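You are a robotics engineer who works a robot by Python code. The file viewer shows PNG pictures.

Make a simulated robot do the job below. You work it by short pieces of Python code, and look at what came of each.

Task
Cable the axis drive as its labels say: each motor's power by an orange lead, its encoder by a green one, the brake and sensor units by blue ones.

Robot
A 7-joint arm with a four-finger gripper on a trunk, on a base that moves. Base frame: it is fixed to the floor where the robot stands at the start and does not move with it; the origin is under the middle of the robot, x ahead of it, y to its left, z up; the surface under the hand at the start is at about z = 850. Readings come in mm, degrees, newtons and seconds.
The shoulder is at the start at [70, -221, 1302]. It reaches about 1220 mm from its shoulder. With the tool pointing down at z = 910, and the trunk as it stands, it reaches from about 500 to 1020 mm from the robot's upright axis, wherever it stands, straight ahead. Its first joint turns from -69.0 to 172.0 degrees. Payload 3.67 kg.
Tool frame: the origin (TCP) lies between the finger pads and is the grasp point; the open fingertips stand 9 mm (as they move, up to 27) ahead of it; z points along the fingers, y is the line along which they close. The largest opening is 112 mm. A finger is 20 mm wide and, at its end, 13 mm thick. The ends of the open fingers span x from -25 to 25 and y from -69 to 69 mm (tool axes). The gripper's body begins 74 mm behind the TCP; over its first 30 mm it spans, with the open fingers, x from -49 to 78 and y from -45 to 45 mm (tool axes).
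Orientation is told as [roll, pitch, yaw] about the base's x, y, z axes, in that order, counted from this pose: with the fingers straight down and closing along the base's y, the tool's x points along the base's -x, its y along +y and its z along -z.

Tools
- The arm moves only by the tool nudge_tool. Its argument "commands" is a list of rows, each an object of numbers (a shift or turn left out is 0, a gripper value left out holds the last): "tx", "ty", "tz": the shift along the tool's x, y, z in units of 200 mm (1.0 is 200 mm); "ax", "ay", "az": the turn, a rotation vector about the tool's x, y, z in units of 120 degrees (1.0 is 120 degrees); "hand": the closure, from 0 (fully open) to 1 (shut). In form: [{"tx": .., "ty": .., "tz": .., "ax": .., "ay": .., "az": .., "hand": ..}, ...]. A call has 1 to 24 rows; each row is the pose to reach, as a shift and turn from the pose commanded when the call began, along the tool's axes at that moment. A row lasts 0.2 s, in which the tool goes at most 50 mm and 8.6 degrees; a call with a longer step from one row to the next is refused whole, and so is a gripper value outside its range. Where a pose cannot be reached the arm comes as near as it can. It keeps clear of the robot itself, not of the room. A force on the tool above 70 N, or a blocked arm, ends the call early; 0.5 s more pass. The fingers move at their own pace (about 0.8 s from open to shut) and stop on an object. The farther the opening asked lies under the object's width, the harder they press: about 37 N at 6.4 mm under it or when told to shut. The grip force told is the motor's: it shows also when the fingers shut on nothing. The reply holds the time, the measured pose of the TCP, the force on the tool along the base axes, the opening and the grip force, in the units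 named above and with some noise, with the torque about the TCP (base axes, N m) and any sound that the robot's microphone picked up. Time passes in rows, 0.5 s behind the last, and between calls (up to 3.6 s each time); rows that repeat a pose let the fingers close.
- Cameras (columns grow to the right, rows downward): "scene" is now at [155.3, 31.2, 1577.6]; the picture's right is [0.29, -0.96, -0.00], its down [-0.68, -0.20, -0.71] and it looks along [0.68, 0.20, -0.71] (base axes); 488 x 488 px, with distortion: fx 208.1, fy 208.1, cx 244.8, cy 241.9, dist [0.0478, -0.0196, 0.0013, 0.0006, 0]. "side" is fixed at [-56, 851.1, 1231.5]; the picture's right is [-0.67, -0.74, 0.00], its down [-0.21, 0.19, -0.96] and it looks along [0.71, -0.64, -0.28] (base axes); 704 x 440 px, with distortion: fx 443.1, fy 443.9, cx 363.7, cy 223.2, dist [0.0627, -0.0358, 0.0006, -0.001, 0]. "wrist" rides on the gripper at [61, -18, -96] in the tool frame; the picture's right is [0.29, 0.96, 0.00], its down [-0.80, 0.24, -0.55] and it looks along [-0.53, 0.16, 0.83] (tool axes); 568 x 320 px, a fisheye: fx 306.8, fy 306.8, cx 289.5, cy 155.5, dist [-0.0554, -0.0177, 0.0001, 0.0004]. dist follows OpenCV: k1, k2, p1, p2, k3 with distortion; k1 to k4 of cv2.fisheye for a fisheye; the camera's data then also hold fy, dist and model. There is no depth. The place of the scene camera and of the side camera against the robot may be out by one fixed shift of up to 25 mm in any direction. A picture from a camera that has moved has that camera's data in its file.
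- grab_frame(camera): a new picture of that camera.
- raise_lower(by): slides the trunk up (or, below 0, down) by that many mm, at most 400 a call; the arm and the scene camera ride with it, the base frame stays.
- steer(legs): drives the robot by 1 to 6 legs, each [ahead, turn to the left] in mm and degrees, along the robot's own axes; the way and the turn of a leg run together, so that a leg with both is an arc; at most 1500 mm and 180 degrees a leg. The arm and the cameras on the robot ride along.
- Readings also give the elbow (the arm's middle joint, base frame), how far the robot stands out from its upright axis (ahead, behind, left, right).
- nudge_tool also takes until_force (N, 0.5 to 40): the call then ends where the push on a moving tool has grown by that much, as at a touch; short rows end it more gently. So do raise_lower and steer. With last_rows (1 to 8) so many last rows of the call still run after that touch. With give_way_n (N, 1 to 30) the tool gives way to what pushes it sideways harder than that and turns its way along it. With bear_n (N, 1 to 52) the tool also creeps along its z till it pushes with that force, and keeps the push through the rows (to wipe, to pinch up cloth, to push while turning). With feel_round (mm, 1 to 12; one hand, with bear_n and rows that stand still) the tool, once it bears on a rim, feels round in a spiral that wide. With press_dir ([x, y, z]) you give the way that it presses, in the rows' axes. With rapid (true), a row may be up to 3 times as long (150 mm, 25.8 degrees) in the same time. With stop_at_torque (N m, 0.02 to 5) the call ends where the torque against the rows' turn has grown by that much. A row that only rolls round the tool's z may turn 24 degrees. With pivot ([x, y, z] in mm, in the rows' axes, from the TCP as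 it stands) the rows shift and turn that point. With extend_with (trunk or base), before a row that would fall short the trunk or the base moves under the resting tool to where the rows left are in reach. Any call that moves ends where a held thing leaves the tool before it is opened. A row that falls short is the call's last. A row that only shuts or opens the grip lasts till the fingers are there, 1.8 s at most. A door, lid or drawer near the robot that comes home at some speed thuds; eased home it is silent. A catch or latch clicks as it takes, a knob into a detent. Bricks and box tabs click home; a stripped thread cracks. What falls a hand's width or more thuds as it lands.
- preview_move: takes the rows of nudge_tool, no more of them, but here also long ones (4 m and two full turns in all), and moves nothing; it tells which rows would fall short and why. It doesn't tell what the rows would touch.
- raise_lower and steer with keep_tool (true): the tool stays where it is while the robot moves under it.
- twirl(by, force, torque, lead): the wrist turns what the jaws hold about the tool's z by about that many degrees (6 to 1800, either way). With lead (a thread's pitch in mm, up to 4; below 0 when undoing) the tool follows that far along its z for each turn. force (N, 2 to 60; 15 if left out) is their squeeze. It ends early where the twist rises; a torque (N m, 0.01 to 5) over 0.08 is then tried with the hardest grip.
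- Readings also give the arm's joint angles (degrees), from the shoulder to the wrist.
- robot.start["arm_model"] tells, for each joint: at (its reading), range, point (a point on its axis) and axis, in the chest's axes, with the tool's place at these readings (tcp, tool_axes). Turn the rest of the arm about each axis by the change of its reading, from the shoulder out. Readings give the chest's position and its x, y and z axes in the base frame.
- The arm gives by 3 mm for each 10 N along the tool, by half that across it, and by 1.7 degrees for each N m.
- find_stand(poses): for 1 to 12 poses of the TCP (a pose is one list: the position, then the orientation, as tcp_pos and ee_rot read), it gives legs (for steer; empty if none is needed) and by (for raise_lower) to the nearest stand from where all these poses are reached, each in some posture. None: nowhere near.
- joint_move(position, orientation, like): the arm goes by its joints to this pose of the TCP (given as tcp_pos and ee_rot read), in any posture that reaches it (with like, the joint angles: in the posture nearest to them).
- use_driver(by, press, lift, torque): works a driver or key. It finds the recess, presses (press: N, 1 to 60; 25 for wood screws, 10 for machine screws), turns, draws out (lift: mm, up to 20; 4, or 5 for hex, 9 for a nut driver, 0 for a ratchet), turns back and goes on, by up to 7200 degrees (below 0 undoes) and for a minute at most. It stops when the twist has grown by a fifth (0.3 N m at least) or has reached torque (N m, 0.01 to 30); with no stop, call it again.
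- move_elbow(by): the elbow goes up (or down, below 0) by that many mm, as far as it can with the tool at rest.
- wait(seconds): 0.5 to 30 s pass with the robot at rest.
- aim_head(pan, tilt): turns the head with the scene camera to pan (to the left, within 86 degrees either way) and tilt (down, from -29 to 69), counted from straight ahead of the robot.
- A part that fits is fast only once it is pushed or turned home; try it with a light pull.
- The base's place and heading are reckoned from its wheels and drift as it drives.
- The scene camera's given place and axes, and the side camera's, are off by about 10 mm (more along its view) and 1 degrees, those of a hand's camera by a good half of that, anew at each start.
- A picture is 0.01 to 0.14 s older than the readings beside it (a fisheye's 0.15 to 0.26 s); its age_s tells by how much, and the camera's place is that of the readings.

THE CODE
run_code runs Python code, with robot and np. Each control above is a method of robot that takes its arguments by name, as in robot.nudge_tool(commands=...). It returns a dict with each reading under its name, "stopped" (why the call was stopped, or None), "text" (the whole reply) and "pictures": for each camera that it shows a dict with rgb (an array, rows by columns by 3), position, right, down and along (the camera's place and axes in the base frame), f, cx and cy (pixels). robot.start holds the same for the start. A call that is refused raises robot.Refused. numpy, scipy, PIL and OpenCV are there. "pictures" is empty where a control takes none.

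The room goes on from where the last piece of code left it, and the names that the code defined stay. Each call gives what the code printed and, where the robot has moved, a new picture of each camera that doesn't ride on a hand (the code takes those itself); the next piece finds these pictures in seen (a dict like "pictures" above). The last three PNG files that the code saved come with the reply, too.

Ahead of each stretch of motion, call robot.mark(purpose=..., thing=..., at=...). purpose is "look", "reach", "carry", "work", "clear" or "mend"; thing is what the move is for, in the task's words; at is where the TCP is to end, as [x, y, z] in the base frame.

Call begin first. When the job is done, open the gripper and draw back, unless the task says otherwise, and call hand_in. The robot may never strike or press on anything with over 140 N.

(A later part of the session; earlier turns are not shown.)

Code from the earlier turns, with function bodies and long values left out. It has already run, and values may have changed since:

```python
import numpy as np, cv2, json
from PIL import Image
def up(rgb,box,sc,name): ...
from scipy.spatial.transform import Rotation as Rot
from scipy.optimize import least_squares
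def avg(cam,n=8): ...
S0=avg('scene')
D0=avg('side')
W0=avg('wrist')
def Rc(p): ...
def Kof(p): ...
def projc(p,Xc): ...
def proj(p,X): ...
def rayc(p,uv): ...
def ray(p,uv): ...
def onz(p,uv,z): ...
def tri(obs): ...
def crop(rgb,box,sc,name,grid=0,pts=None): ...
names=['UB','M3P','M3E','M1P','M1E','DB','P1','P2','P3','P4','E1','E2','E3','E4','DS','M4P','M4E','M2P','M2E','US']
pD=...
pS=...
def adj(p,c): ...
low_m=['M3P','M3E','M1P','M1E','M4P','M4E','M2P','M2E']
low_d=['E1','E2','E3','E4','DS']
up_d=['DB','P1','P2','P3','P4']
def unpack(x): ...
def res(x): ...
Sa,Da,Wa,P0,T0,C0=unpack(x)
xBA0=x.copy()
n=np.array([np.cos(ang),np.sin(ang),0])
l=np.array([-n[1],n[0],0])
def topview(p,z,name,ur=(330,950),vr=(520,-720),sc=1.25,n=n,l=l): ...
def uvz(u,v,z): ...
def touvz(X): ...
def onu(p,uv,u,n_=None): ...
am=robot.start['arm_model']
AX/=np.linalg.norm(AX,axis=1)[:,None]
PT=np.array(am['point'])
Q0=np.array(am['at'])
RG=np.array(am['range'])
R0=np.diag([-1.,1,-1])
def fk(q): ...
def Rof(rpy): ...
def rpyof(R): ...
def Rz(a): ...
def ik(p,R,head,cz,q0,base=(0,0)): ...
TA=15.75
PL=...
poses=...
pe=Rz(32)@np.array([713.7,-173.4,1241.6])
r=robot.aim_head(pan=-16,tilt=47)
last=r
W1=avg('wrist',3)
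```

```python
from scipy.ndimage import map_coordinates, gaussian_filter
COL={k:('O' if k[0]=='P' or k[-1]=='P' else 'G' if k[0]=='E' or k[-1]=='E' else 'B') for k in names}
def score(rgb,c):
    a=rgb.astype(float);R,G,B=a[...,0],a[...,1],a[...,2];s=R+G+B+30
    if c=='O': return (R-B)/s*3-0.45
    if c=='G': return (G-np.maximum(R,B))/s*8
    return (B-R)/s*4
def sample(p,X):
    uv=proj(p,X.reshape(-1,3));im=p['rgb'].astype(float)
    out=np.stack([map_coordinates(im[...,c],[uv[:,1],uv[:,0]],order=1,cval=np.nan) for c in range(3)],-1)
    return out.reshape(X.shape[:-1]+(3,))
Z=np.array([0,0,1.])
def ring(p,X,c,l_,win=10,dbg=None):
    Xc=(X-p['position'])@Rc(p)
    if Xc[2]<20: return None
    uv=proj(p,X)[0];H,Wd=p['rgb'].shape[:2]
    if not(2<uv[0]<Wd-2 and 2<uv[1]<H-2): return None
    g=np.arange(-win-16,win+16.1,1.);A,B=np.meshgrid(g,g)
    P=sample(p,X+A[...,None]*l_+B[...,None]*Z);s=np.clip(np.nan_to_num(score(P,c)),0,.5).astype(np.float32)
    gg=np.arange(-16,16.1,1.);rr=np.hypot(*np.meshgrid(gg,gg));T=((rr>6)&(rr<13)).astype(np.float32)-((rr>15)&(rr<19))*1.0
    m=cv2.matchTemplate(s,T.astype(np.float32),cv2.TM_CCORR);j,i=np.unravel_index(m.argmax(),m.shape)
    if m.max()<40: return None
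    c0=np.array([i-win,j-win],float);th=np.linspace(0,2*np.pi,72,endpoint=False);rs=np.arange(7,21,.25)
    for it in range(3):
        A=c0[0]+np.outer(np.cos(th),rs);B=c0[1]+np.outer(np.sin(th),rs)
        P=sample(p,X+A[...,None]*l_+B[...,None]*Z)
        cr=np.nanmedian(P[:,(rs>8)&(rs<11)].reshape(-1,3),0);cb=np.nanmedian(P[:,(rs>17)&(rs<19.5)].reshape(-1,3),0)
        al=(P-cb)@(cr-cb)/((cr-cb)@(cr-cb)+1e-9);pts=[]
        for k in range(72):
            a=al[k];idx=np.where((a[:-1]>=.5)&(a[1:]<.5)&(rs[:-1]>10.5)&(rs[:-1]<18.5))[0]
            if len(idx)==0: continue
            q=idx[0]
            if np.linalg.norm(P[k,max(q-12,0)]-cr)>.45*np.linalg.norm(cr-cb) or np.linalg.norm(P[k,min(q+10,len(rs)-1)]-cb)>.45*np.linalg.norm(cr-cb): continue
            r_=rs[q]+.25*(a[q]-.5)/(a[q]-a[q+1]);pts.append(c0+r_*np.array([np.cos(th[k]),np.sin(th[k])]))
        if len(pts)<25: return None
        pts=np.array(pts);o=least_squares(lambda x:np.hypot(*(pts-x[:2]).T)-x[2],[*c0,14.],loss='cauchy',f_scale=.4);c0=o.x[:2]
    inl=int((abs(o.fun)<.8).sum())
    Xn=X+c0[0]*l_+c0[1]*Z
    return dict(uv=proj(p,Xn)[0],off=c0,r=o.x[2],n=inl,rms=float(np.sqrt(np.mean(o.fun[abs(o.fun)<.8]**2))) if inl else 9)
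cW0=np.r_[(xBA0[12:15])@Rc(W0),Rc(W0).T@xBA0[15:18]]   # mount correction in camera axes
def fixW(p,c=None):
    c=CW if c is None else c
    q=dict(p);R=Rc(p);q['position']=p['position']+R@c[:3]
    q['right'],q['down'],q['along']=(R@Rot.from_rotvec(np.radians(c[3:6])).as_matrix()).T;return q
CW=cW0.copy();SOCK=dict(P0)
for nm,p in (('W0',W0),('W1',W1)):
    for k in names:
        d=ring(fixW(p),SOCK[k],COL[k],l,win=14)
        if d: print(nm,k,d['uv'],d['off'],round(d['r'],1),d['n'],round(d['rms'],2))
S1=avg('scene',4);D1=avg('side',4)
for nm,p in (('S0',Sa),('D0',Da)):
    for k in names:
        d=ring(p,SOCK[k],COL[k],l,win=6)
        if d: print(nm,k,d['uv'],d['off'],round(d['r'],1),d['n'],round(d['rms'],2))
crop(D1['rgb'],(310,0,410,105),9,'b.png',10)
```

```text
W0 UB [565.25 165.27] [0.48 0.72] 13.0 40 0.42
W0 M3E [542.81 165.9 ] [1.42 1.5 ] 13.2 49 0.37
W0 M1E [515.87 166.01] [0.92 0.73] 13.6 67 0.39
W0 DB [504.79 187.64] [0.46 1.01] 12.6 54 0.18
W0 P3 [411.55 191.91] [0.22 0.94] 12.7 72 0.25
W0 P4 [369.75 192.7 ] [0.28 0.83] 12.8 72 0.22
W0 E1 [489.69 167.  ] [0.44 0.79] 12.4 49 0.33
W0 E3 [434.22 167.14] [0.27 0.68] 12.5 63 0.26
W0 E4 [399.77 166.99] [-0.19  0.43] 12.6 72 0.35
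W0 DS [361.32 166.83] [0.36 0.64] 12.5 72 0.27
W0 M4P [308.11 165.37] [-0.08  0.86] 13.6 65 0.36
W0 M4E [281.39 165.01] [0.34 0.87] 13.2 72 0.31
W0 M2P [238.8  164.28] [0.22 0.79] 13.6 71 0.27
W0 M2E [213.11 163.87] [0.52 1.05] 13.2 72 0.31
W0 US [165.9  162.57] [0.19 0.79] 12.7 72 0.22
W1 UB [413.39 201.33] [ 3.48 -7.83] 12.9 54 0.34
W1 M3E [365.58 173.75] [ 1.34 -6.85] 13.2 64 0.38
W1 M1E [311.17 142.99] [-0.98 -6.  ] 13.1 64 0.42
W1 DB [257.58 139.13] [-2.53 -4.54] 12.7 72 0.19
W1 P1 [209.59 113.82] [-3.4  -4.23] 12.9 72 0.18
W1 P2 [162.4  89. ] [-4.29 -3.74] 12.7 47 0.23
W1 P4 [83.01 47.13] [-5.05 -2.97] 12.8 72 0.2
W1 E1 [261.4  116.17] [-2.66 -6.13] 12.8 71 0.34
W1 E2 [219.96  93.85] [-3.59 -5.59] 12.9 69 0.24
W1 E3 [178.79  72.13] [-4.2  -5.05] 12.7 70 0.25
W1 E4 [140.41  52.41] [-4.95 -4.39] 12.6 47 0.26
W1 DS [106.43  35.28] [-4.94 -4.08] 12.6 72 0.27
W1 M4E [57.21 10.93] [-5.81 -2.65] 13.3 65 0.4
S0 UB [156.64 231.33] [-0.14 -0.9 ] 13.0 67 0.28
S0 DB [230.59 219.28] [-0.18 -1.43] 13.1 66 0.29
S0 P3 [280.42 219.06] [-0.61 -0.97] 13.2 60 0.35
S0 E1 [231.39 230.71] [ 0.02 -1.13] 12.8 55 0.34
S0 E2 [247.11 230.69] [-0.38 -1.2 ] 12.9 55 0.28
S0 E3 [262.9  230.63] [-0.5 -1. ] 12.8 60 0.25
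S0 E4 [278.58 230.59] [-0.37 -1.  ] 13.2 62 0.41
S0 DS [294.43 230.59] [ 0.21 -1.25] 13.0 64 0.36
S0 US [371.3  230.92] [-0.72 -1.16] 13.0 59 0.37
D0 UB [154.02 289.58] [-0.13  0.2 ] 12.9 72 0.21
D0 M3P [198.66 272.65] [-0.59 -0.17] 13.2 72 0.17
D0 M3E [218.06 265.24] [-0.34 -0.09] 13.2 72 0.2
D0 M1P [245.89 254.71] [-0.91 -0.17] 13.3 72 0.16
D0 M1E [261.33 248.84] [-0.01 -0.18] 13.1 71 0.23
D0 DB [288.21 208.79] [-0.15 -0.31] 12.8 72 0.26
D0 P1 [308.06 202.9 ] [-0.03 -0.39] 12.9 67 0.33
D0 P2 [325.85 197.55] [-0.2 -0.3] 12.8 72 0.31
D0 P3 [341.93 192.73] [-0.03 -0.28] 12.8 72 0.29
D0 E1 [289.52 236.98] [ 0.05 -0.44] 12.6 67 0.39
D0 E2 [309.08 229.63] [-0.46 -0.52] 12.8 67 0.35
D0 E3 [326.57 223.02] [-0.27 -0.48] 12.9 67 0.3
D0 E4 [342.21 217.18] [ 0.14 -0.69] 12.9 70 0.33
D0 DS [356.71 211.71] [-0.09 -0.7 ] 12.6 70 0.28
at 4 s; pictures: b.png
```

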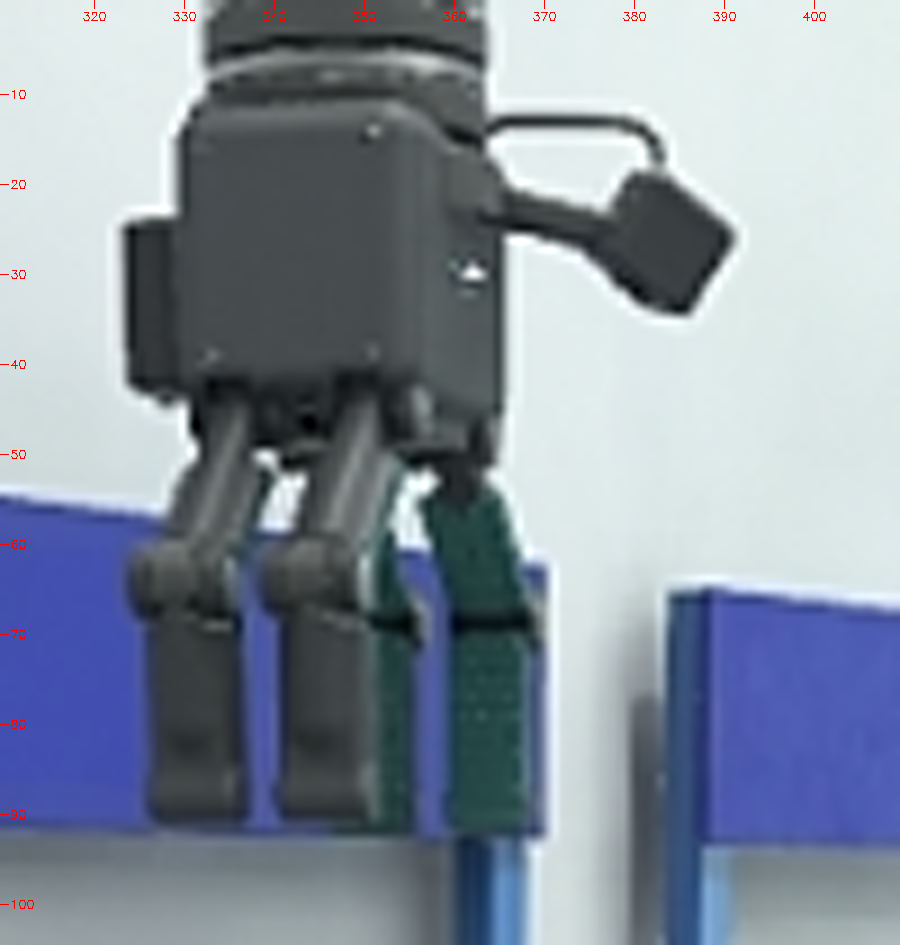

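```python
OBS=[]  # (kind,pic(without rgb),name,uv,sigma)
def addobs(kind,p,pc,win=8,skip=(),verbose=False):
    out={}
    for k in names:
        if k in skip: continue
        d=ring(pc,SOCK[k],COL[k],l,win=win)
        if d and d['n']>=46 and 12.2<d['r']<13.8:
            dist=np.linalg.norm(SOCK[k]-pc['position'])
            sg=(0.2 if d['n']>62 else 0.4)+(0.25*p['f']/dist)
            OBS.append((kind,{a:b for a,b in p.items() if a!='rgb'},k,d['uv'],sg));out[k]=d
            if verbose: print(k,d['off'],round(d['r'],1),d['n'],end=' | ')
    if verbose: print()
    return out
addobs('W0',W0,fixW(W0));addobs('W',W1,fixW(W1),14);addobs('S0',S0,Sa);addobs('D',D0,Da)
cS0=np.r_[(xBA0[0:3]+xBA0[18:21])@Rc(S0),Rc(S0).T@xBA0[3:6]]
addobs('S',S1,fixW(S1,cS0),14,verbose=True)
for k in names:
    if not any(o[0]=='S0' and o[2]==k for o in OBS): OBS.append(('S0',S0,k,np.array(pS[k])+[.05,.2],.4))
    if not any(o[0]=='D' and o[2]==k for o in OBS): OBS.append(('D',D0,k,np.array(pD[k])+[.05,.15],.4))
# x: CW 0:6, CS 6:12, CD 12:18, drift 18:21, ang,u0,zm,zl,zu,zb,um 21:28, v 28:48
XB=np.r_[cW0,cS0,xBA0[6:12]+np.r_[xBA0[18:21],0,0,0],0,0,0,xBA0[21:27],0,xBA0[29:49]]
EXTRA=[]
def unp(x):
    a=np.radians(x[21]);n_=np.array([np.cos(a),np.sin(a),0]);l_=np.array([-n_[1],n_[0],0]);P={}
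    for i,k in enumerate(names):
        z=x[23] if k in low_m else x[24] if k in low_d else x[25] if k in up_d else x[26]
        P[k]=n_*(x[22]+(x[27] if k in low_m else 0))+l_*x[28+i]+Z*z
    return n_,l_,P
def camof(kind,p,x):
    if kind=='D': return adj(p,x[12:18])
    q=fixW(p,x[0:6] if kind[0]=='W' else x[6:12])
    if kind[-1]=='0':
        R=Rz(x[20]);q['position']=R@q['position']+[x[18],x[19],0]
        for k in ('right','down','along'):q[k]=R@q[k]
    return q
def resB(x):
    n_,l_,P=unp(x);r=[];groups={}
    for kind,p,k,uv,sg in OBS: groups.setdefault((kind,tuple(p['position'])),[p,[]])[1].append((k,uv,sg))
    for (kind,_),(p,L) in groups.items():
        c=camof(kind,p,x);e=(proj(c,np.array([P[k] for k,_,_ in L]))-np.array([u for _,u,_ in L]))/np.array([s for _,_,s in L])[:,None];r+=list(e.ravel())
    r+=list(x[0:3]/4)+list(x[3:6]/.5)+list(x[6:9]/15)+list(x[9:12]/.8)+list(x[12:15]/15)+list(x[15:18]/.8)+[x[18]/4,x[19]/4,x[20]/.7,x[27]/1]
    v=dict(zip(names,x[28:48]))
    for a,b in zip(up_d,low_d): r.append((v[a]-v[b])/.1)
    d=np.diff([v[k] for k in up_d]);r+=list((d-d.mean())/.1)
    d=np.array([v[m+'P']-v[m+'E'] for m in('M1','M2','M3','M4')]);r+=list((d-d.mean())/.1)
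    for f in EXTRA: r+=list(f(x,P))
    return np.array(r)
def BA(pr=True):
    global XB,n,l,SOCK,CW,TA,U0,COV
    o=least_squares(resB,XB,loss='soft_l1');XB=o.x;n,l,SOCK=unp(XB);CW=XB[:6].copy();TA=XB[21];U0=XB[22]
    COV=np.linalg.inv(o.jac.T@o.jac);sd=np.sqrt(np.diag(COV))
    if pr: print('rms',round(np.sqrt(np.mean(o.fun**2)),2),'CW',XB[:6],'+-',sd[:6],'\ndrift',XB[18:21],'geo',XB[21:28],'+-',sd[21:28],'\nv',XB[28:48],sd[28:48].mean())
BA()
# precise hand pose from the wrist camera's reported place
RM=np.array([[0.29,0.96,0],[-0.80,0.24,-0.55],[-0.53,0.16,0.83]]).T
MT=[]
def note_mount(r,p):
    R=Rof(r['ee_rot']);MT.append((R.T@(p['position']-np.array(r['tcp_pos'])),Rot.from_matrix(R.T@Rc(p)).as_quat()))
note_mount(robot.start,W0);note_mount(last,W1)
print([ (a,Rot.from_quat(b).as_matrix().T.round(4).tolist()) for a,b in MT])
```

```text
UB [-0.23 -0.37] 13.0 65 | DB [-0.15 -0.46] 12.9 64 | E1 [ 0.3  -1.01] 12.7 65 | E2 [-0.1  -0.88] 12.7 70 | E3 [-0.05 -0.83] 12.3 61 | E4 [-0.49 -1.02] 12.7 62 | DS [ 1.22 -1.27] 12.7 65 | 
rms 0.22 CW [-1.31 -0.04 -0.45 -0.08  0.27 -0.24] +- [3.58 3.64 3.78 0.2  0.18 0.25] 
drift [ 0.2  -0.35  0.07] geo [ 16.03 880.02 909.59 912.37 982.06 909.12   0.09] +- [0.3  5.37 4.8  4.77 4.51 4.82 0.34] 
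v [ 411.38  320.08  274.1   200.65  154.66   61.3   -12.34  -85.98 -159.63 -233.27   61.29  -12.34  -85.98 -159.63 -233.28 -327.25 -373.23 -447.1  -493.09
 -584.9 ] 2.715986414993773
[(array([ 61.5 , -18.67, -95.67]), [[0.2867, 0.958, -0.0018], [-0.7972, 0.2375, -0.5551], [-0.5314, 0.1606, 0.8318]]), (array([ 60.81, -17.61, -96.27]), [[0.2885, 0.9575, -0.002], [-0.7981, 0.2394, -0.553], [-0.529, 0.1611, 0.8332]])]
at 4 s; pictures: none, as the robot has not moved
```

```python
al=np.array([-0.5305,0.1595,0.8325]);al/=np.linalg.norm(al);ri=np.array([al[1],-al[0],0]);ri/=np.linalg.norm(ri)
RM=np.array([ri,np.cross(al,ri),al]).T;PM=np.array([61.1,-18.3,-96.0])
def toolcam(c=None):
    p=dict(W0);p['position']=PM.copy();p['right'],p['down'],p['along']=RM.T;return fixW(p,c)
def handpose(p):
    R=Rc(p)@RM.T;return p['position']-R@PM,R
cor=np.array([[x,y,9.] for y in(-56,56) for x in(25,5,-5,-25)])
uv=proj(toolcam(),cor);print(uv)
im=((W0['rgb'].astype(int)+W1['rgb'])//2).astype(np.uint8)
crop(W1['rgb'],(110,45,190,195),7,'a.png',10,uv)
crop(W1['rgb'],(385,135,495,245),9,'b.png',10,uv)
print(handpose(W1)[0],rpyof(handpose(W1)[1]))
```

```text
[[166.61  50.93]
 [160.12  98.06]
 [158.02 119.54]
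 [155.53 157.85]
 [433.44 128.76]
 [412.66 165.38]
 [402.51 182.11]
 [383.25 212.15]]
[ 699.54  221.5  1241.19] [-0.01  0.1  31.34]
at 4 s; pictures: a.png, b.png
```

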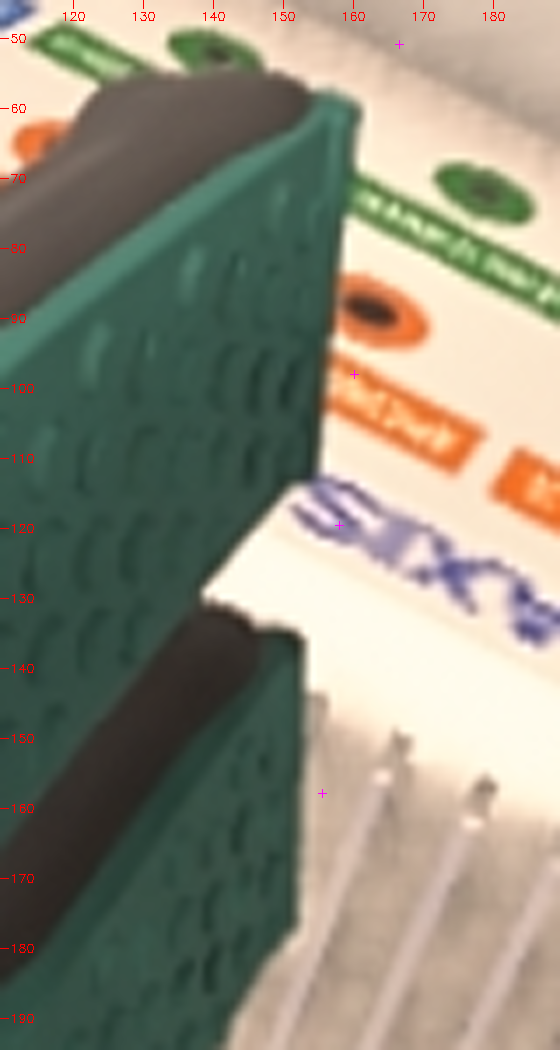

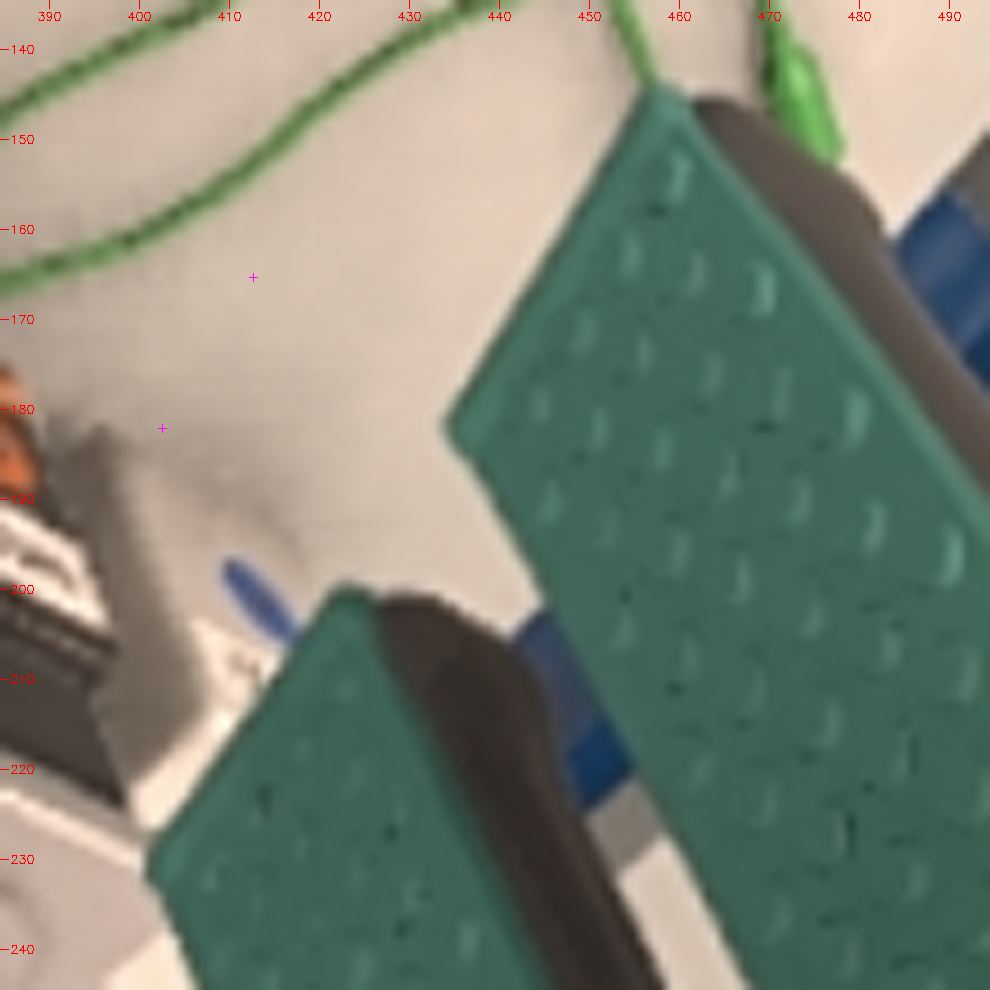

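```python
cuv=np.array([(161.0,57.5),(155.0,113.0),(153.2,134.5),(152.3,177.3),(457.3,143.2),(433.3,181.8),(422.5,198.3),(400.0,230.3)])
def f(x):
    c=np.array([[s*a,y*x[6],x[7]] for y in(-1,1) for s,a in((1,x[8]),(1,x[9]),(-1,x[9]),(-1,x[8]))])
    return np.r_[((proj(toolcam(x[:6]),c)-cuv)/.6).ravel(),(x[3:6]-CW[3:6])/.2,(x[6]-56)/.5,(x[7]-9)/.5,(x[8]-25)/.4,(x[9]-5)/.5]
o=least_squares(f,np.r_[CW,56,9,25,5]);print(o.x,o.fun,RM@o.x[:3])
pad=o.x[6:].copy()
def ex_pad(x,P):
    c=np.array([[s*a,y*pad[0],pad[1]] for y in(-1,1) for s,a in((1,pad[2]),(1,pad[3]),(-1,pad[3]),(-1,pad[2]))])
    return ((proj(toolcam(x[:6]),c)-cuv)/2.5).ravel()
EXTRA[:]=[ex_pad];BA()
```

```text
[-5.82 -7.22 12.95 -0.16  0.29  0.22 55.96  9.   25.1   4.63] [ 0.16  0.35 -0.07 -0.85  0.45  0.01 -0.26 -0.76  0.14 -0.69 -0.21  1.23 -0.08  0.72 -0.08  0.23 -0.42  0.11  2.32 -0.07  0.    0.24 -0.75] [-2.79 -5.24 14.78]
rms 0.37 CW [-5.35 -6.95 12.63 -0.05  0.12  0.  ] +- [0.47 0.53 0.82 0.19 0.12 0.12] 
drift [-0.24 -0.82  0.07] geo [ 15.74 884.45 892.18 895.   965.22 891.67   0.1 ] +- [0.14 1.63 1.43 1.39 1.27 1.5  0.34] 
v [ 414.84  322.86  276.58  202.65  156.37   62.44  -11.63  -85.71 -159.79 -233.87   62.43  -11.63  -85.71 -159.79 -233.88 -328.38 -374.66 -448.92 -495.21
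 -587.54] 2.0540802018060913
at 4 s; pictures: none, as the robot has not moved
```

```python
from scipy.spatial import ConvexHull
DIM=dict(G=[36.,16.],O=[36.,22.],B=[36.,14.])
def chan(rgb,c):
    a=rgb.astype(float)
    return a[...,1]-a[...,2] if c=='G' else a[...,0]-a[...,2] if c=='O' else a[...,2]-a[...,1]
def axes_d(yaw,pitch=0):
    y,p=np.radians([yaw,pitch]);d=np.array([np.cos(y)*np.cos(p),np.sin(y)*np.cos(p),np.sin(p)]);s=np.array([-np.sin(y),np.cos(y),0]);return d,s,np.cross(d,s)
def prism(F,d,s,t,L,D):
    a=np.radians(22.5+45*np.arange(8));rr=D/2/np.cos(np.radians(22.5))
    o=rr*(np.outer(np.cos(a),s)+np.outer(np.sin(a),t));return np.r_[F+o,F-L*d+o]
def edgepts(ch,V,rng,thr):
    h=ConvexHull(V).vertices;out=[];ts=np.arange(-rng-2.5,rng+2.51,.25)
    for i,j in zip(h,np.roll(h,-1)):
        e=V[j]-V[i];ln=np.linalg.norm(e)
        if ln<1.5: continue
        nr=np.array([e[1],-e[0]])/ln;m=max(1,int(ln/1.5))
        for f in (np.arange(m)+.5)/m:
            q=V[i]+f*e;S=q+np.outer(ts,nr);a=map_coordinates(ch,[S[:,1],S[:,0]],order=1,cval=np.nan)
            if np.isnan(a).any(): continue
            g=a[:-8]-a[8:];g=g[6:-6];k=int(np.argmax(g*(1-.25*abs(ts[10:-10])/rng)))+10
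            hi,lo=a[k-8],a[k+8]
            if hi-lo<thr or lo>0.62*hi: continue
            w=a[k-8:k+9];c=np.where((w[:-1]>=(hi+lo)/2)&(w[1:]<(hi+lo)/2))[0]
            if len(c)==0: continue
            c=c[np.argmin(abs(c-7.5))];tt=ts[k-8+c]+.25*(w[c]-(hi+lo)/2)/(w[c]-w[c+1])
            out.append((i,j,q+tt*nr))
    return out
def fitprism(cams,c,model,x0,prior=None,rngs=(7,4,2.5,2)):
    x=np.array(x0,float);chs=[chan(p['rgb'],c) for p in cams];thr=dict(G=22,O=45,B=25)[c]
    for rng in rngs:
        E=[edgepts(ch,proj(p,model(x)),rng,thr) for p,ch in zip(cams,chs)]
        def f(y):
            r=[]
            for p,e in zip(cams,E):
                if not e: continue
                V=proj(p,model(y));I=np.array([a[0] for a in e]);J=np.array([a[1] for a in e]);Q=np.array([a[2] for a in e])
                t=V[J]-V[I];t/=np.linalg.norm(t,axis=1)[:,None];r+=list((Q-V[I])[:,0]*t[:,1]-(Q-V[I])[:,1]*t[:,0])
            return np.r_[r,(y-x)*1e-2,prior(y) if prior else []]
        o=least_squares(f,x,loss='cauchy',f_scale=.5 if rng<5 else 1.5);x=o.x
    ne=sum(len(e) for e in E)
    return x,dict(n=ne,inl=int((abs(o.fun[:ne])<.7).sum()),E=E)
def showfit(p,V3s,name,E=None,m=25,sc=None,pts=None):
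    Vs=[proj(p,V) for V in V3s];A=np.vstack(Vs+([proj(p,pts)] if pts is not None else []));H,Wd=p['rgb'].shape[:2]
    x0,y0=np.maximum(A.min(0)-m,0).astype(int);x1,y1=np.minimum(A.max(0)+m,[Wd,H]).astype(int)
    sc=sc or int(max(2,min(8,700/max(x1-x0,y1-y0))))
    im=crop(p['rgb'],(x0,y0,x1,y1),sc,None,20,proj(p,pts) if pts is not None else None)
    for V in Vs:
        h=ConvexHull(V).vertices;cv2.polylines(im,[np.round((V[h]-[x0,y0]+.5)*sc).astype(np.int32)],True,(255,255,0),1)
    if E:
        for _,_,q in E: cv2.circle(im,tuple(int(a) for a in np.round((q-[x0,y0]+.5)*sc)),1,(255,0,0),-1)
    if name: Image.fromarray(im).save(name)
    return im
def hcat(ims,name):
    H=max(i.shape[0] for i in ims);Image.fromarray(np.hstack([np.pad(i,((0,H-i.shape[0]),(0,4),(0,0))) for i in ims])).save(name)
ZT=XB[23]-46.5
def lying(c,free=False):
    def m(x):
        L,D=(x[3],x[4]) if free else DIM[c]
        d,s,t=axes_d(x[2]);return prism(np.array([x[0],x[1],ZT+D/2]),d,s,t,L,D)
    return m
ims=[];W1c=fixW(W1);W0c=camof('W0',W0,XB)
for nm,p,uvf,uvr in [('G3a',W1c,(305.7,86),(305.5,67)),('G3b',W1c,(325.5,84),(324.5,65)),('O1a',W1c,(384,121),(376,105)),('O3b',W0c,(263,100),(278,91)),('B1a',W0c,(356,115),(348,103))]:
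    c=nm[0];a,b=onz(p,[uvf,uvr],ZT+DIM[c][1]/2);yaw=np.degrees(np.arctan2(*(a-b)[[1,0]]))
    x,i=fitprism([p],c,lying(c,True),[a[0],a[1],yaw]+DIM[c],rngs=(4,3,2));print(nm,x,i['n'],i['inl'])
    ims.append(showfit(p,[lying(c,True)(x)],None,i['E'][0],m=10))
    if nm=='G3a':G3a=x
hcat(ims,'a.png')
Dc=adj(D0,XB[12:18]);ims=[]
for nm,uvf,uvr in [('G1a',(307,405),(294,392)),('G2b',(179,353.5),(201,344.5)),('O2b',(322.5,323.5),(338,318))]:
    c=nm[0];a,b=onz(Dc,[uvf,uvr],ZT+DIM[c][1]/2);yaw=np.degrees(np.arctan2(*(a-b)[[1,0]]))
    x,i=fitprism([Dc],c,lying(c,True),[a[0],a[1],yaw]+DIM[c],rngs=(3,2,2));print(nm,x,i['n'],i['inl'])
    ims.append(showfit(Dc,[lying(c,True)(x)],None,i['E'][0],m=12))
hcat(ims,'b.png')
```

```text
G3a [758.43 321.05  50.8   32.16  14.07] 30 29
G3b [732.01 339.72  52.72  32.19  13.6 ] 30 30
O1a [693.61 462.11  81.1   31.    18.76] 32 32
O3b [ 860.8  -179.66  -44.5    32.69   18.97] 35 34
B1a [842.74 -17.96  55.75  39.04  12.07] 31 27
G1a [344.76 588.82 173.67  40.38  13.48] 38 28
G2b [569.59 660.34  89.06  32.18  13.34] 39 39
O2b [497.   448.35  87.7   26.75  16.57] 22 21
at 4 s; pictures: a.png, b.png
```

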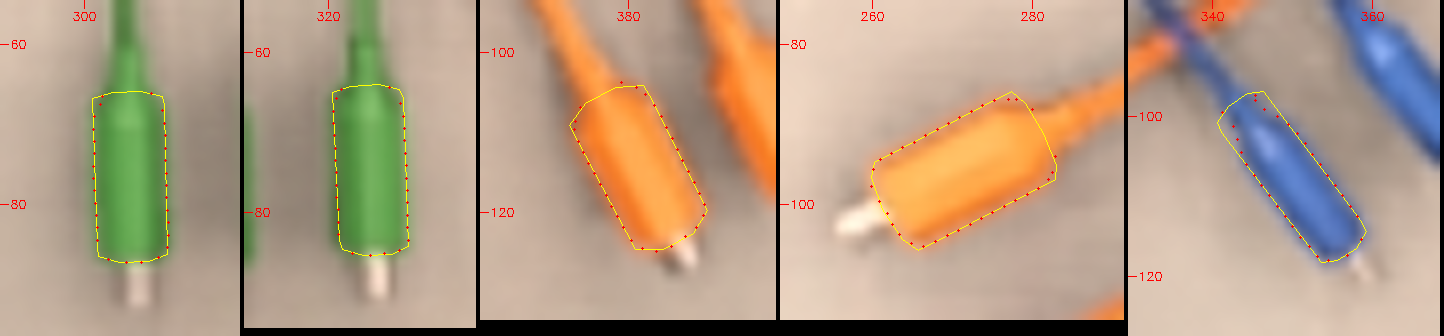

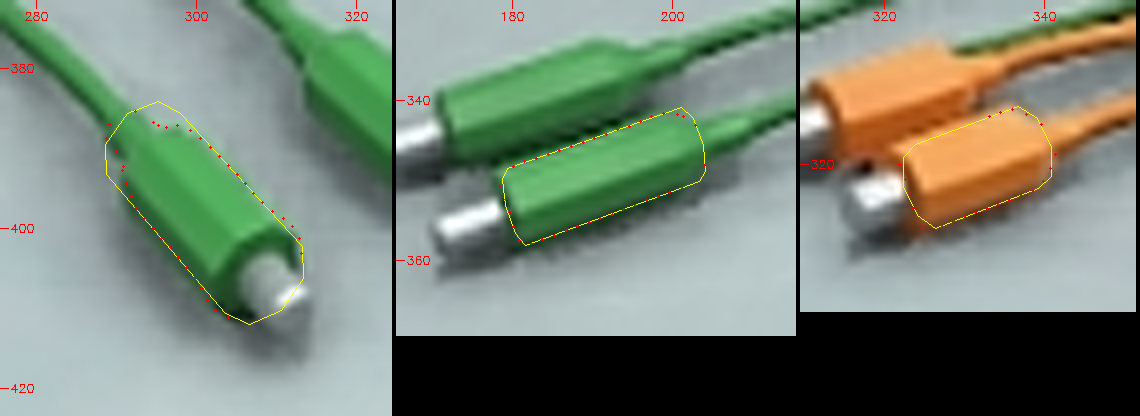

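```python
from scipy.spatial.transform import Slerp
from scipy.interpolate import make_interp_spline
DIM=dict(G=[31.,13.7],O=[31.,18.7],B=[31.,12.])
def shot():
    p=robot.grab_frame(camera='wrist')['pictures']['wrist'];return p
def pose():
    return handpose(shot())
def hand_of(w): return float(np.clip(1-w/112,0,1))
def row(P0,R0_,P,R,h=None):
    t=R0_.T@(P-P0)/200;a=np.degrees(Rot.from_matrix(R0_.T@R).as_rotvec())/120
    d=dict(tx=float(t[0]),ty=float(t[1]),tz=float(t[2]),ax=float(a[0]),ay=float(a[1]),az=float(a[2]))
    if h is not None:d['hand']=float(h)
    return d
def bez(C,s):
    C=np.array(C,float);k=len(C)-1
    from math import comb
    return sum(comb(k,i)*((1-s)**(k-i)*s**i)[:,None]*C[i] for i in range(k+1))
def rounded(W,rad):
    W=[np.array(w,float) for w in W];out=[W[0][None]]
    for i in range(1,len(W)-1):
        a,b=W[i-1]-W[i],W[i+1]-W[i];la,lb=np.linalg.norm(a),np.linalg.norm(b)
        ra=min(rad,la*(.5 if i>1 else .75));rb=min(rad,lb*(.5 if i<len(W)-2 else .75))
        out.append(bez([W[i]+a*ra/la,W[i],W[i]+b*rb/lb],np.linspace(0,1,25)))
    out.append(W[-1][None]);D=np.vstack(out);s=np.r_[0,np.cumsum(np.linalg.norm(np.diff(D,axis=0),axis=1))+1e-9*np.arange(1,len(D))]
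    ss=np.linspace(0,s[-1],600);return np.stack([np.interp(ss,s,D[:,k]) for k in range(3)],1)
def sm(x): x=np.clip(x,0,1);return x*x*(3-2*x)
def plan(P0,R0_,via,P1,rpy1,yaw0=None,turn=(0,1),rad=120,vmax=46,wmax=8.0,h0=None,h1=None,hwin=(0,1),acc=16):
    D=rounded([P0]+list(via)+[P1],rad);s=np.linspace(0,1,len(D));e0=rpyof(R0_);e1=np.array(rpy1,float)
    if yaw0 is None: e0[2]+=360*np.round((e1[2]-e0[2])/360)
    else: e0[2]+=360*np.round((yaw0-e0[2])/360)
    x=np.clip((s-turn[0])/(turn[1]-turn[0]),0,1);f=.5*x+.5*sm(x);E=e0+f[:,None]*(e1-e0)
    c=np.maximum(np.linalg.norm(np.diff(D,axis=0),axis=1)/vmax,np.linalg.norm(np.diff(E,axis=0),axis=1)/wmax)+1e-9
    T=np.r_[0,np.cumsum(c)];tot=T[-1];k=1
    while True:
        i=np.arange(k);w=np.minimum(1,np.minimum((i+.8)*acc/vmax,(k-1-i+.6)*acc/vmax))
        if w.sum()>=tot:break
        k+=1
    tt=np.cumsum(w)/w.sum()*tot;out=[]
    for t in tt:
        u=np.interp(t,T,s);P=np.array([np.interp(u,s,D[:,j]) for j in range(3)]);e=[np.interp(u,s,E[:,j]) for j in range(3)]
        h=None if h1 is None else (h1 if h0 is None else h0+(h1-h0)*np.clip((u-hwin[0])/(hwin[1]-hwin[0]),0,1))
        out.append((P,Rof(e),h))
    return out
def brief(r):
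    print('t',r['time'],'stop',r['stopped'],'uvz',touvz(np.array(r['tcp_pos']))[0],'rot',r['ee_rot'],'F(uvz)',touvz(np.array(r['contact_force']))[0],'T',r['torque'],'w',r['width'],'g',r['grasp_force'],'q',r['joint angles'],'chest',r['chest position'][2])
    known=('time','tcp_pos','ee_rot','contact_force','torque','width','grasp_force','joint angles','elbow','trunk travel','robot x','stands out','chest ','head pan')
    for ln in r['text'].split('\n'):
        if not ln.startswith(known): print('   >>',ln)
def run(path,P0,R0_,preview=True,**kw):
    global last
    i=0
    while i<len(path):
        seg=path[i:i+24];rows=[row(P0,R0_,*a) for a in seg]
        if preview:
            pv=robot.preview_move(commands=rows)['text']
            if preview=='show' or not OKPV(pv): print('PREVIEW:',pv)
            if not OKPV(pv): raise RuntimeError('preview')
        last=robot.nudge_tool(commands=rows,**kw);brief(last)
        if last['stopped']: return last
        P0,R0_=seg[-1][0],seg[-1][1];i+=24
    return last
def mark(p,thing,at): robot.mark(purpose=p,thing=thing,at=[round(float(a),1) for a in at])
ZTIP=26.
def grasp_pose(Fxy,yaw,th,back=14.,c=0.5):
    # front finger's front corner 'back' mm behind the body's front, rear corner c above the bench
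    R=Rof([0,-th,yaw]);d=axes_d(yaw)[0]
    fc=R@np.array([-25,0,ZTIP]);rc=R@np.array([25,0,ZTIP])
    P=np.array([Fxy[0],Fxy[1],0])-d*(back+fc@d);P[2]=ZT+c-rc[2];return P,R
P0,Rn=pose()
Pg,Rg=grasp_pose(G3a[:2],G3a[2],7)
Pp=Pg+Z*70
path=plan(P0,Rn,[Pp+Z*90],Pp,[0,-7,G3a[2]],turn=(0,.9),h0=0,h1=hand_of(52),hwin=(0,.8))
print(touvz(Pg),len(path))
print(robot.preview_move(commands=[row(P0,Rn,*a) for a in path])['text'])
```

```text
[[782.71  79.13 875.03]] 10
every row is in reach
at 4 s; pictures: scene, side
```

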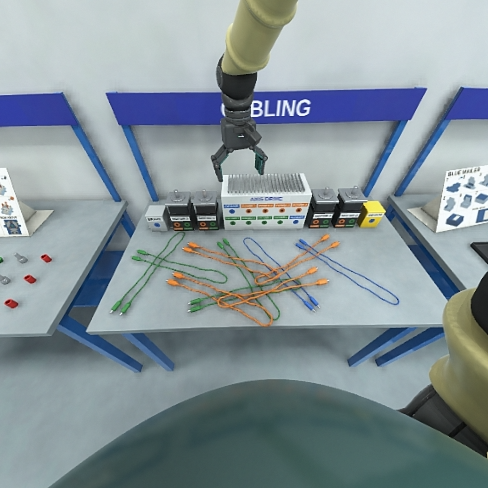

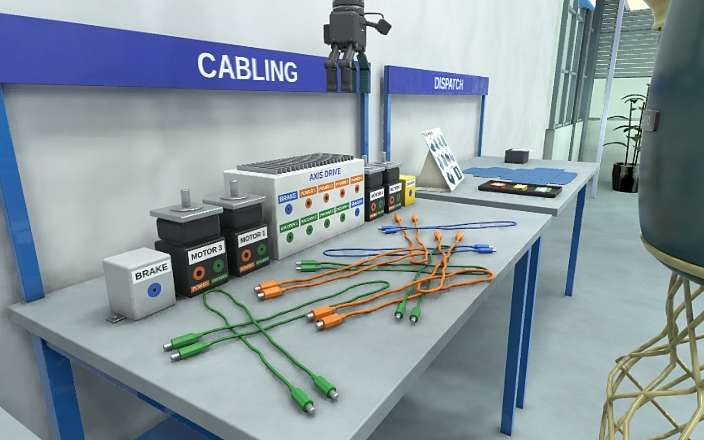

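```python
OKPV=lambda t:t.strip().startswith('every row is in reach')
mark('reach','green encoder lead, first plug',Pp)
run(path,P0,Rn)
ps=[shot() for i in range(3)]
for p in ps: a,b=handpose(p);print(a-Pp,rpyof(b))
W2=ps[-1];note_mount(last,W2)
crop(W2['rgb'],(0,0,568,320),3,'a.png',20,proj(fixW(W2),np.array(list(SOCK.values())+[[G3a[0],G3a[1],ZT+7]])))
```

```text
t 6.4 stop None uvz [781.43  78.23 944.3 ] rot [0.0, -7.0, 50.6] F(uvz) [ 1.09 -0.2   0.1 ] T [-0.02, -0.04, -0.03] w 52.1 g 0.1 q [126.0, -0.7, 8.0, 100.4, -13.0, -19.5, -2.4] chest 1301.4
   >> joints allow a turn about the tool's z of: [150.0, -210.0]
[-0.92 -1.37 -0.48] [ 0.1  -6.96 50.72]
[-0.92 -1.37 -0.48] [ 0.1  -6.96 50.72]
[-0.92 -1.37 -0.48] [ 0.1  -6.96 50.72]
at 6 s; pictures: scene, side, a.png
```

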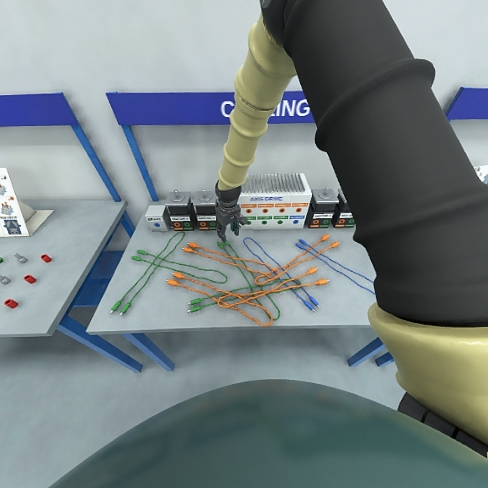

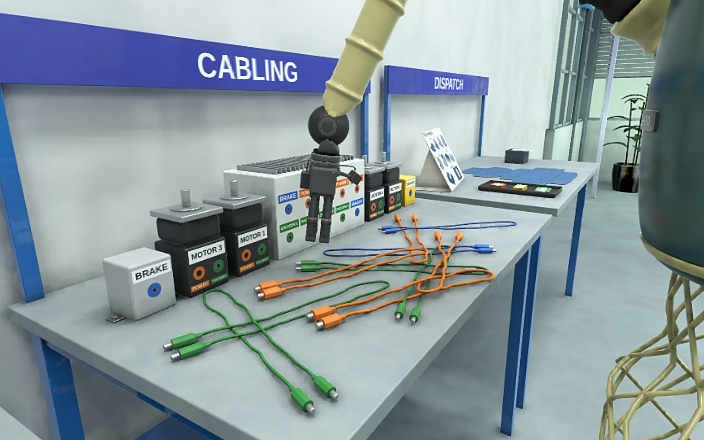

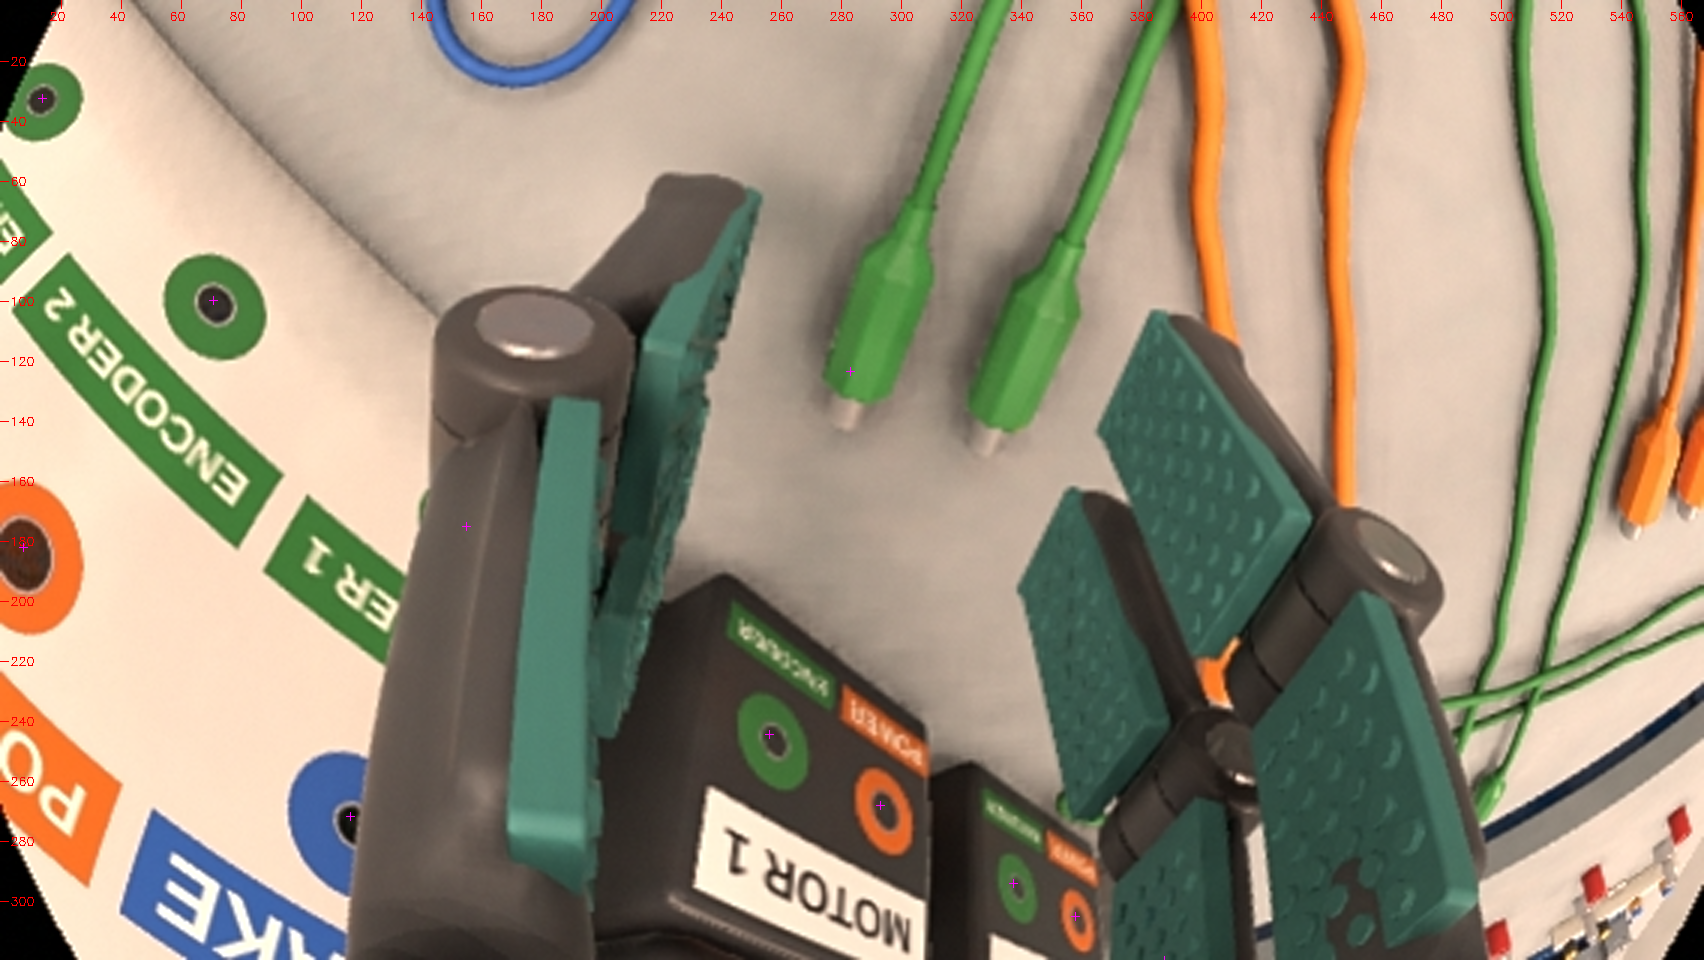

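```python
addobs('W',W2,fixW(W2),verbose=True);BA()
W2c=fixW(W2);W1c=fixW(W1)
def m(x):
    d,s,t=axes_d(x[2]);return prism(np.array([x[0],x[1],x[5]]),d,s,t,x[3],x[4])
ims=[]
for x0 in ([*G3a[:3],31,13.7,ZT+7],[732,339.7,52.7,31,13.7,ZT+7]):
    x,i=fitprism([W2c,W1c],'G',m,x0,rngs=(5,3,2,2));print(x,i['n'],i['inl'],'table',x[5]-x[4]/2)
    ims.append(showfit(W2c,[m(x)],None,i['E'][0],m=20))
hcat(ims,'a.png')
print('ZT from sockets',XB[23]-46.5)
# bottom edge of the drive, top edge of the motor
print(touvz(onu(W2c,[(60,25.5),(100,66),(140,102)],U0)))
cuv2=np.array([(253.8,64.3),(385,102.3),(365.3,143.3),(356.5,161.8),(338.5,196)])
def f(x):
    c=np.array([[25.1,-x[0],x[1]]]+[[a,x[2],x[1]] for a in (25.1,4.6,-4.6,-25.1)]);return (proj(toolcam(),c)-cuv2).ravel()
o=least_squares(f,[26,25,26]);print(o.x,o.fun)
crop(D1['rgb']*0+seen['side']['rgb'],(285,140,375,280),7,'b.png',10)
```

```text
M3P [2.3  1.55] 13.3 72 | M3E [2.62 1.41] 13.1 72 | M1P [1.98 1.17] 13.2 72 | M1E [2.02 1.05] 13.1 72 | P1 [0.82 0.99] 13.0 46 | E2 [0.95 0.61] 12.9 72 | E3 [0.43 0.31] 12.9 52 | 
rms 0.41 CW [-5.36 -6.99 11.69 -0.02  0.31 -0.07] +- [0.54 0.42 0.94 0.07 0.08 0.11] 
drift [ 0.37 -0.63  0.1 ] geo [ 15.86 882.44 894.98 897.39 967.37 894.27  -0.09] +- [0.14 0.88 0.89 0.95 0.93 1.08 0.32] 
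v [ 412.39  320.94  274.91  201.16  155.13   61.36  -12.42  -86.21 -160.01 -233.8    61.35  -12.41  -86.21 -160.01 -233.81 -327.94 -373.97 -447.96 -494.
 -585.89] 1.9229081973459567
[754.58 318.51  51.06  29.96  13.85 861.32] 113 110 table 854.3897373138365
[729.42 337.43  52.51  30.46  13.74 859.96] 110 107 table 853.0959787007733
ZT from sockets 848.4763981137403
[[882.44 -65.9  857.14]
 [882.44 -16.12 855.95]
 [882.44  25.01 854.08]]
[26.05 26.08 27.29] [ 0.31 -1.21 -0.29  0.68 -0.41  1.25 -0.09 -0.22  0.35 -0.44]
at 6 s; pictures: a.png, b.png
```

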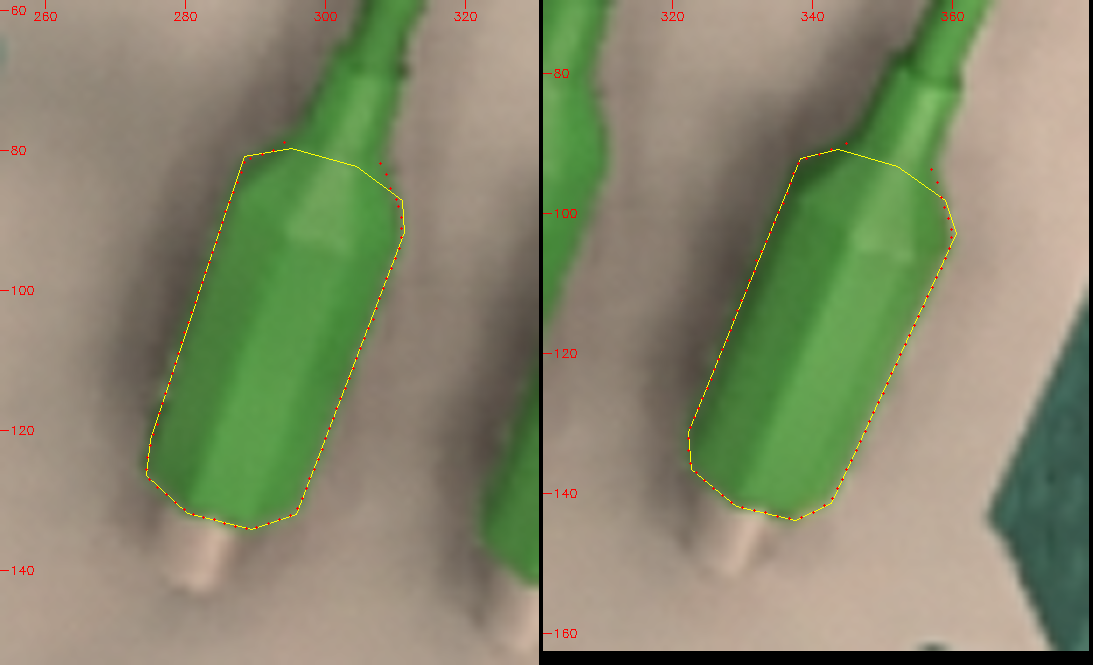

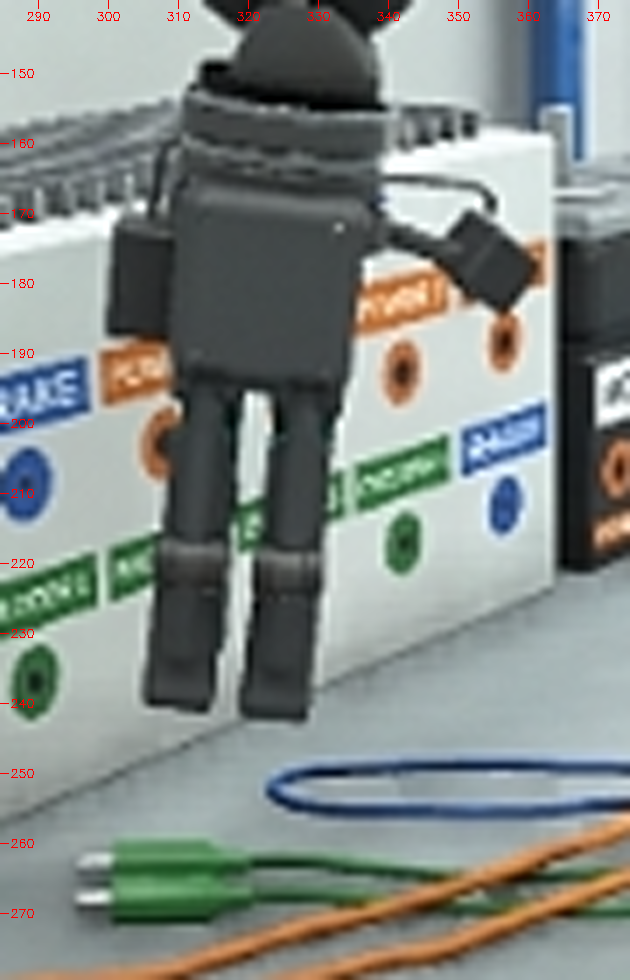

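```python
ZT=853.5;DIM=dict(G=[30.,13.8],O=[30.,18.7],B=[30.,12.]);ZTIP=26.5
x,i=fitprism([W2c],'G',lying('G'),[754.6,318.5,51.06],rngs=(3,2,2));print(x,i['n'],i['inl']);G3a=x
P0,Rn=pose()
Pg,Rg=grasp_pose(x[:2],x[2],7,back=12,c=0)
Pg=Pg-Rg[:,1]*1.2
path=plan(P0,Rn,[Pg+Z*30],Pg+Z*4,[0,-7,x[2]],turn=(0,.6),h0=hand_of(52),h1=hand_of(22),hwin=(0,.35),vmax=20,acc=7)
mark('reach','green encoder lead, first plug',Pg)
run(path,P0,Rn)
W3=shot();P0,Rn=handpose(W3);print(P0-Pg)
rows=[row(P0,Rn,P0-Z*k,Rn) for k in np.arange(1,9)]
last=robot.nudge_tool(commands=rows,until_force=2.5);brief(last)
W4=shot();P1,Rn=handpose(W4);print(P1-Pg)
crop(W4['rgb'],(0,0,568,320),3,'a.png',20)
```

```text
[754.86 319.08  51.  ] 85 82
t 8.1 stop None uvz [782.59  77.61 887.5 ] rot [-0.2, -7.2, 51.2] F(uvz) [0.73 0.73 0.2 ] T [0.0, 0.01, -0.02] w 22.0 g 0.1 q [120.6, -1.7, 7.2, 98.2, -13.3, -15.9, -2.4] chest 1301.4
   >> joints allow a turn about the tool's z of: [170.0, -210.0]
[1.13 1.88 6.01]
t 10.0 stop None uvz [783.39  76.76 880.6 ] rot [-0.2, -7.2, 51.2] F(uvz) [ 0.19 -0.05 -0.1 ] T [0.0, -0.01, 0.01] w 22.0 g 0.1 q [119.9, -1.8, 7.1, 97.9, -13.4, -15.5, -2.5] chest 1301.4
   >> joints allow a turn about the tool's z of: [230.0, -210.0]
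[ 1.72  0.13 -2.42]
at 10 s; pictures: scene, side, a.png
```

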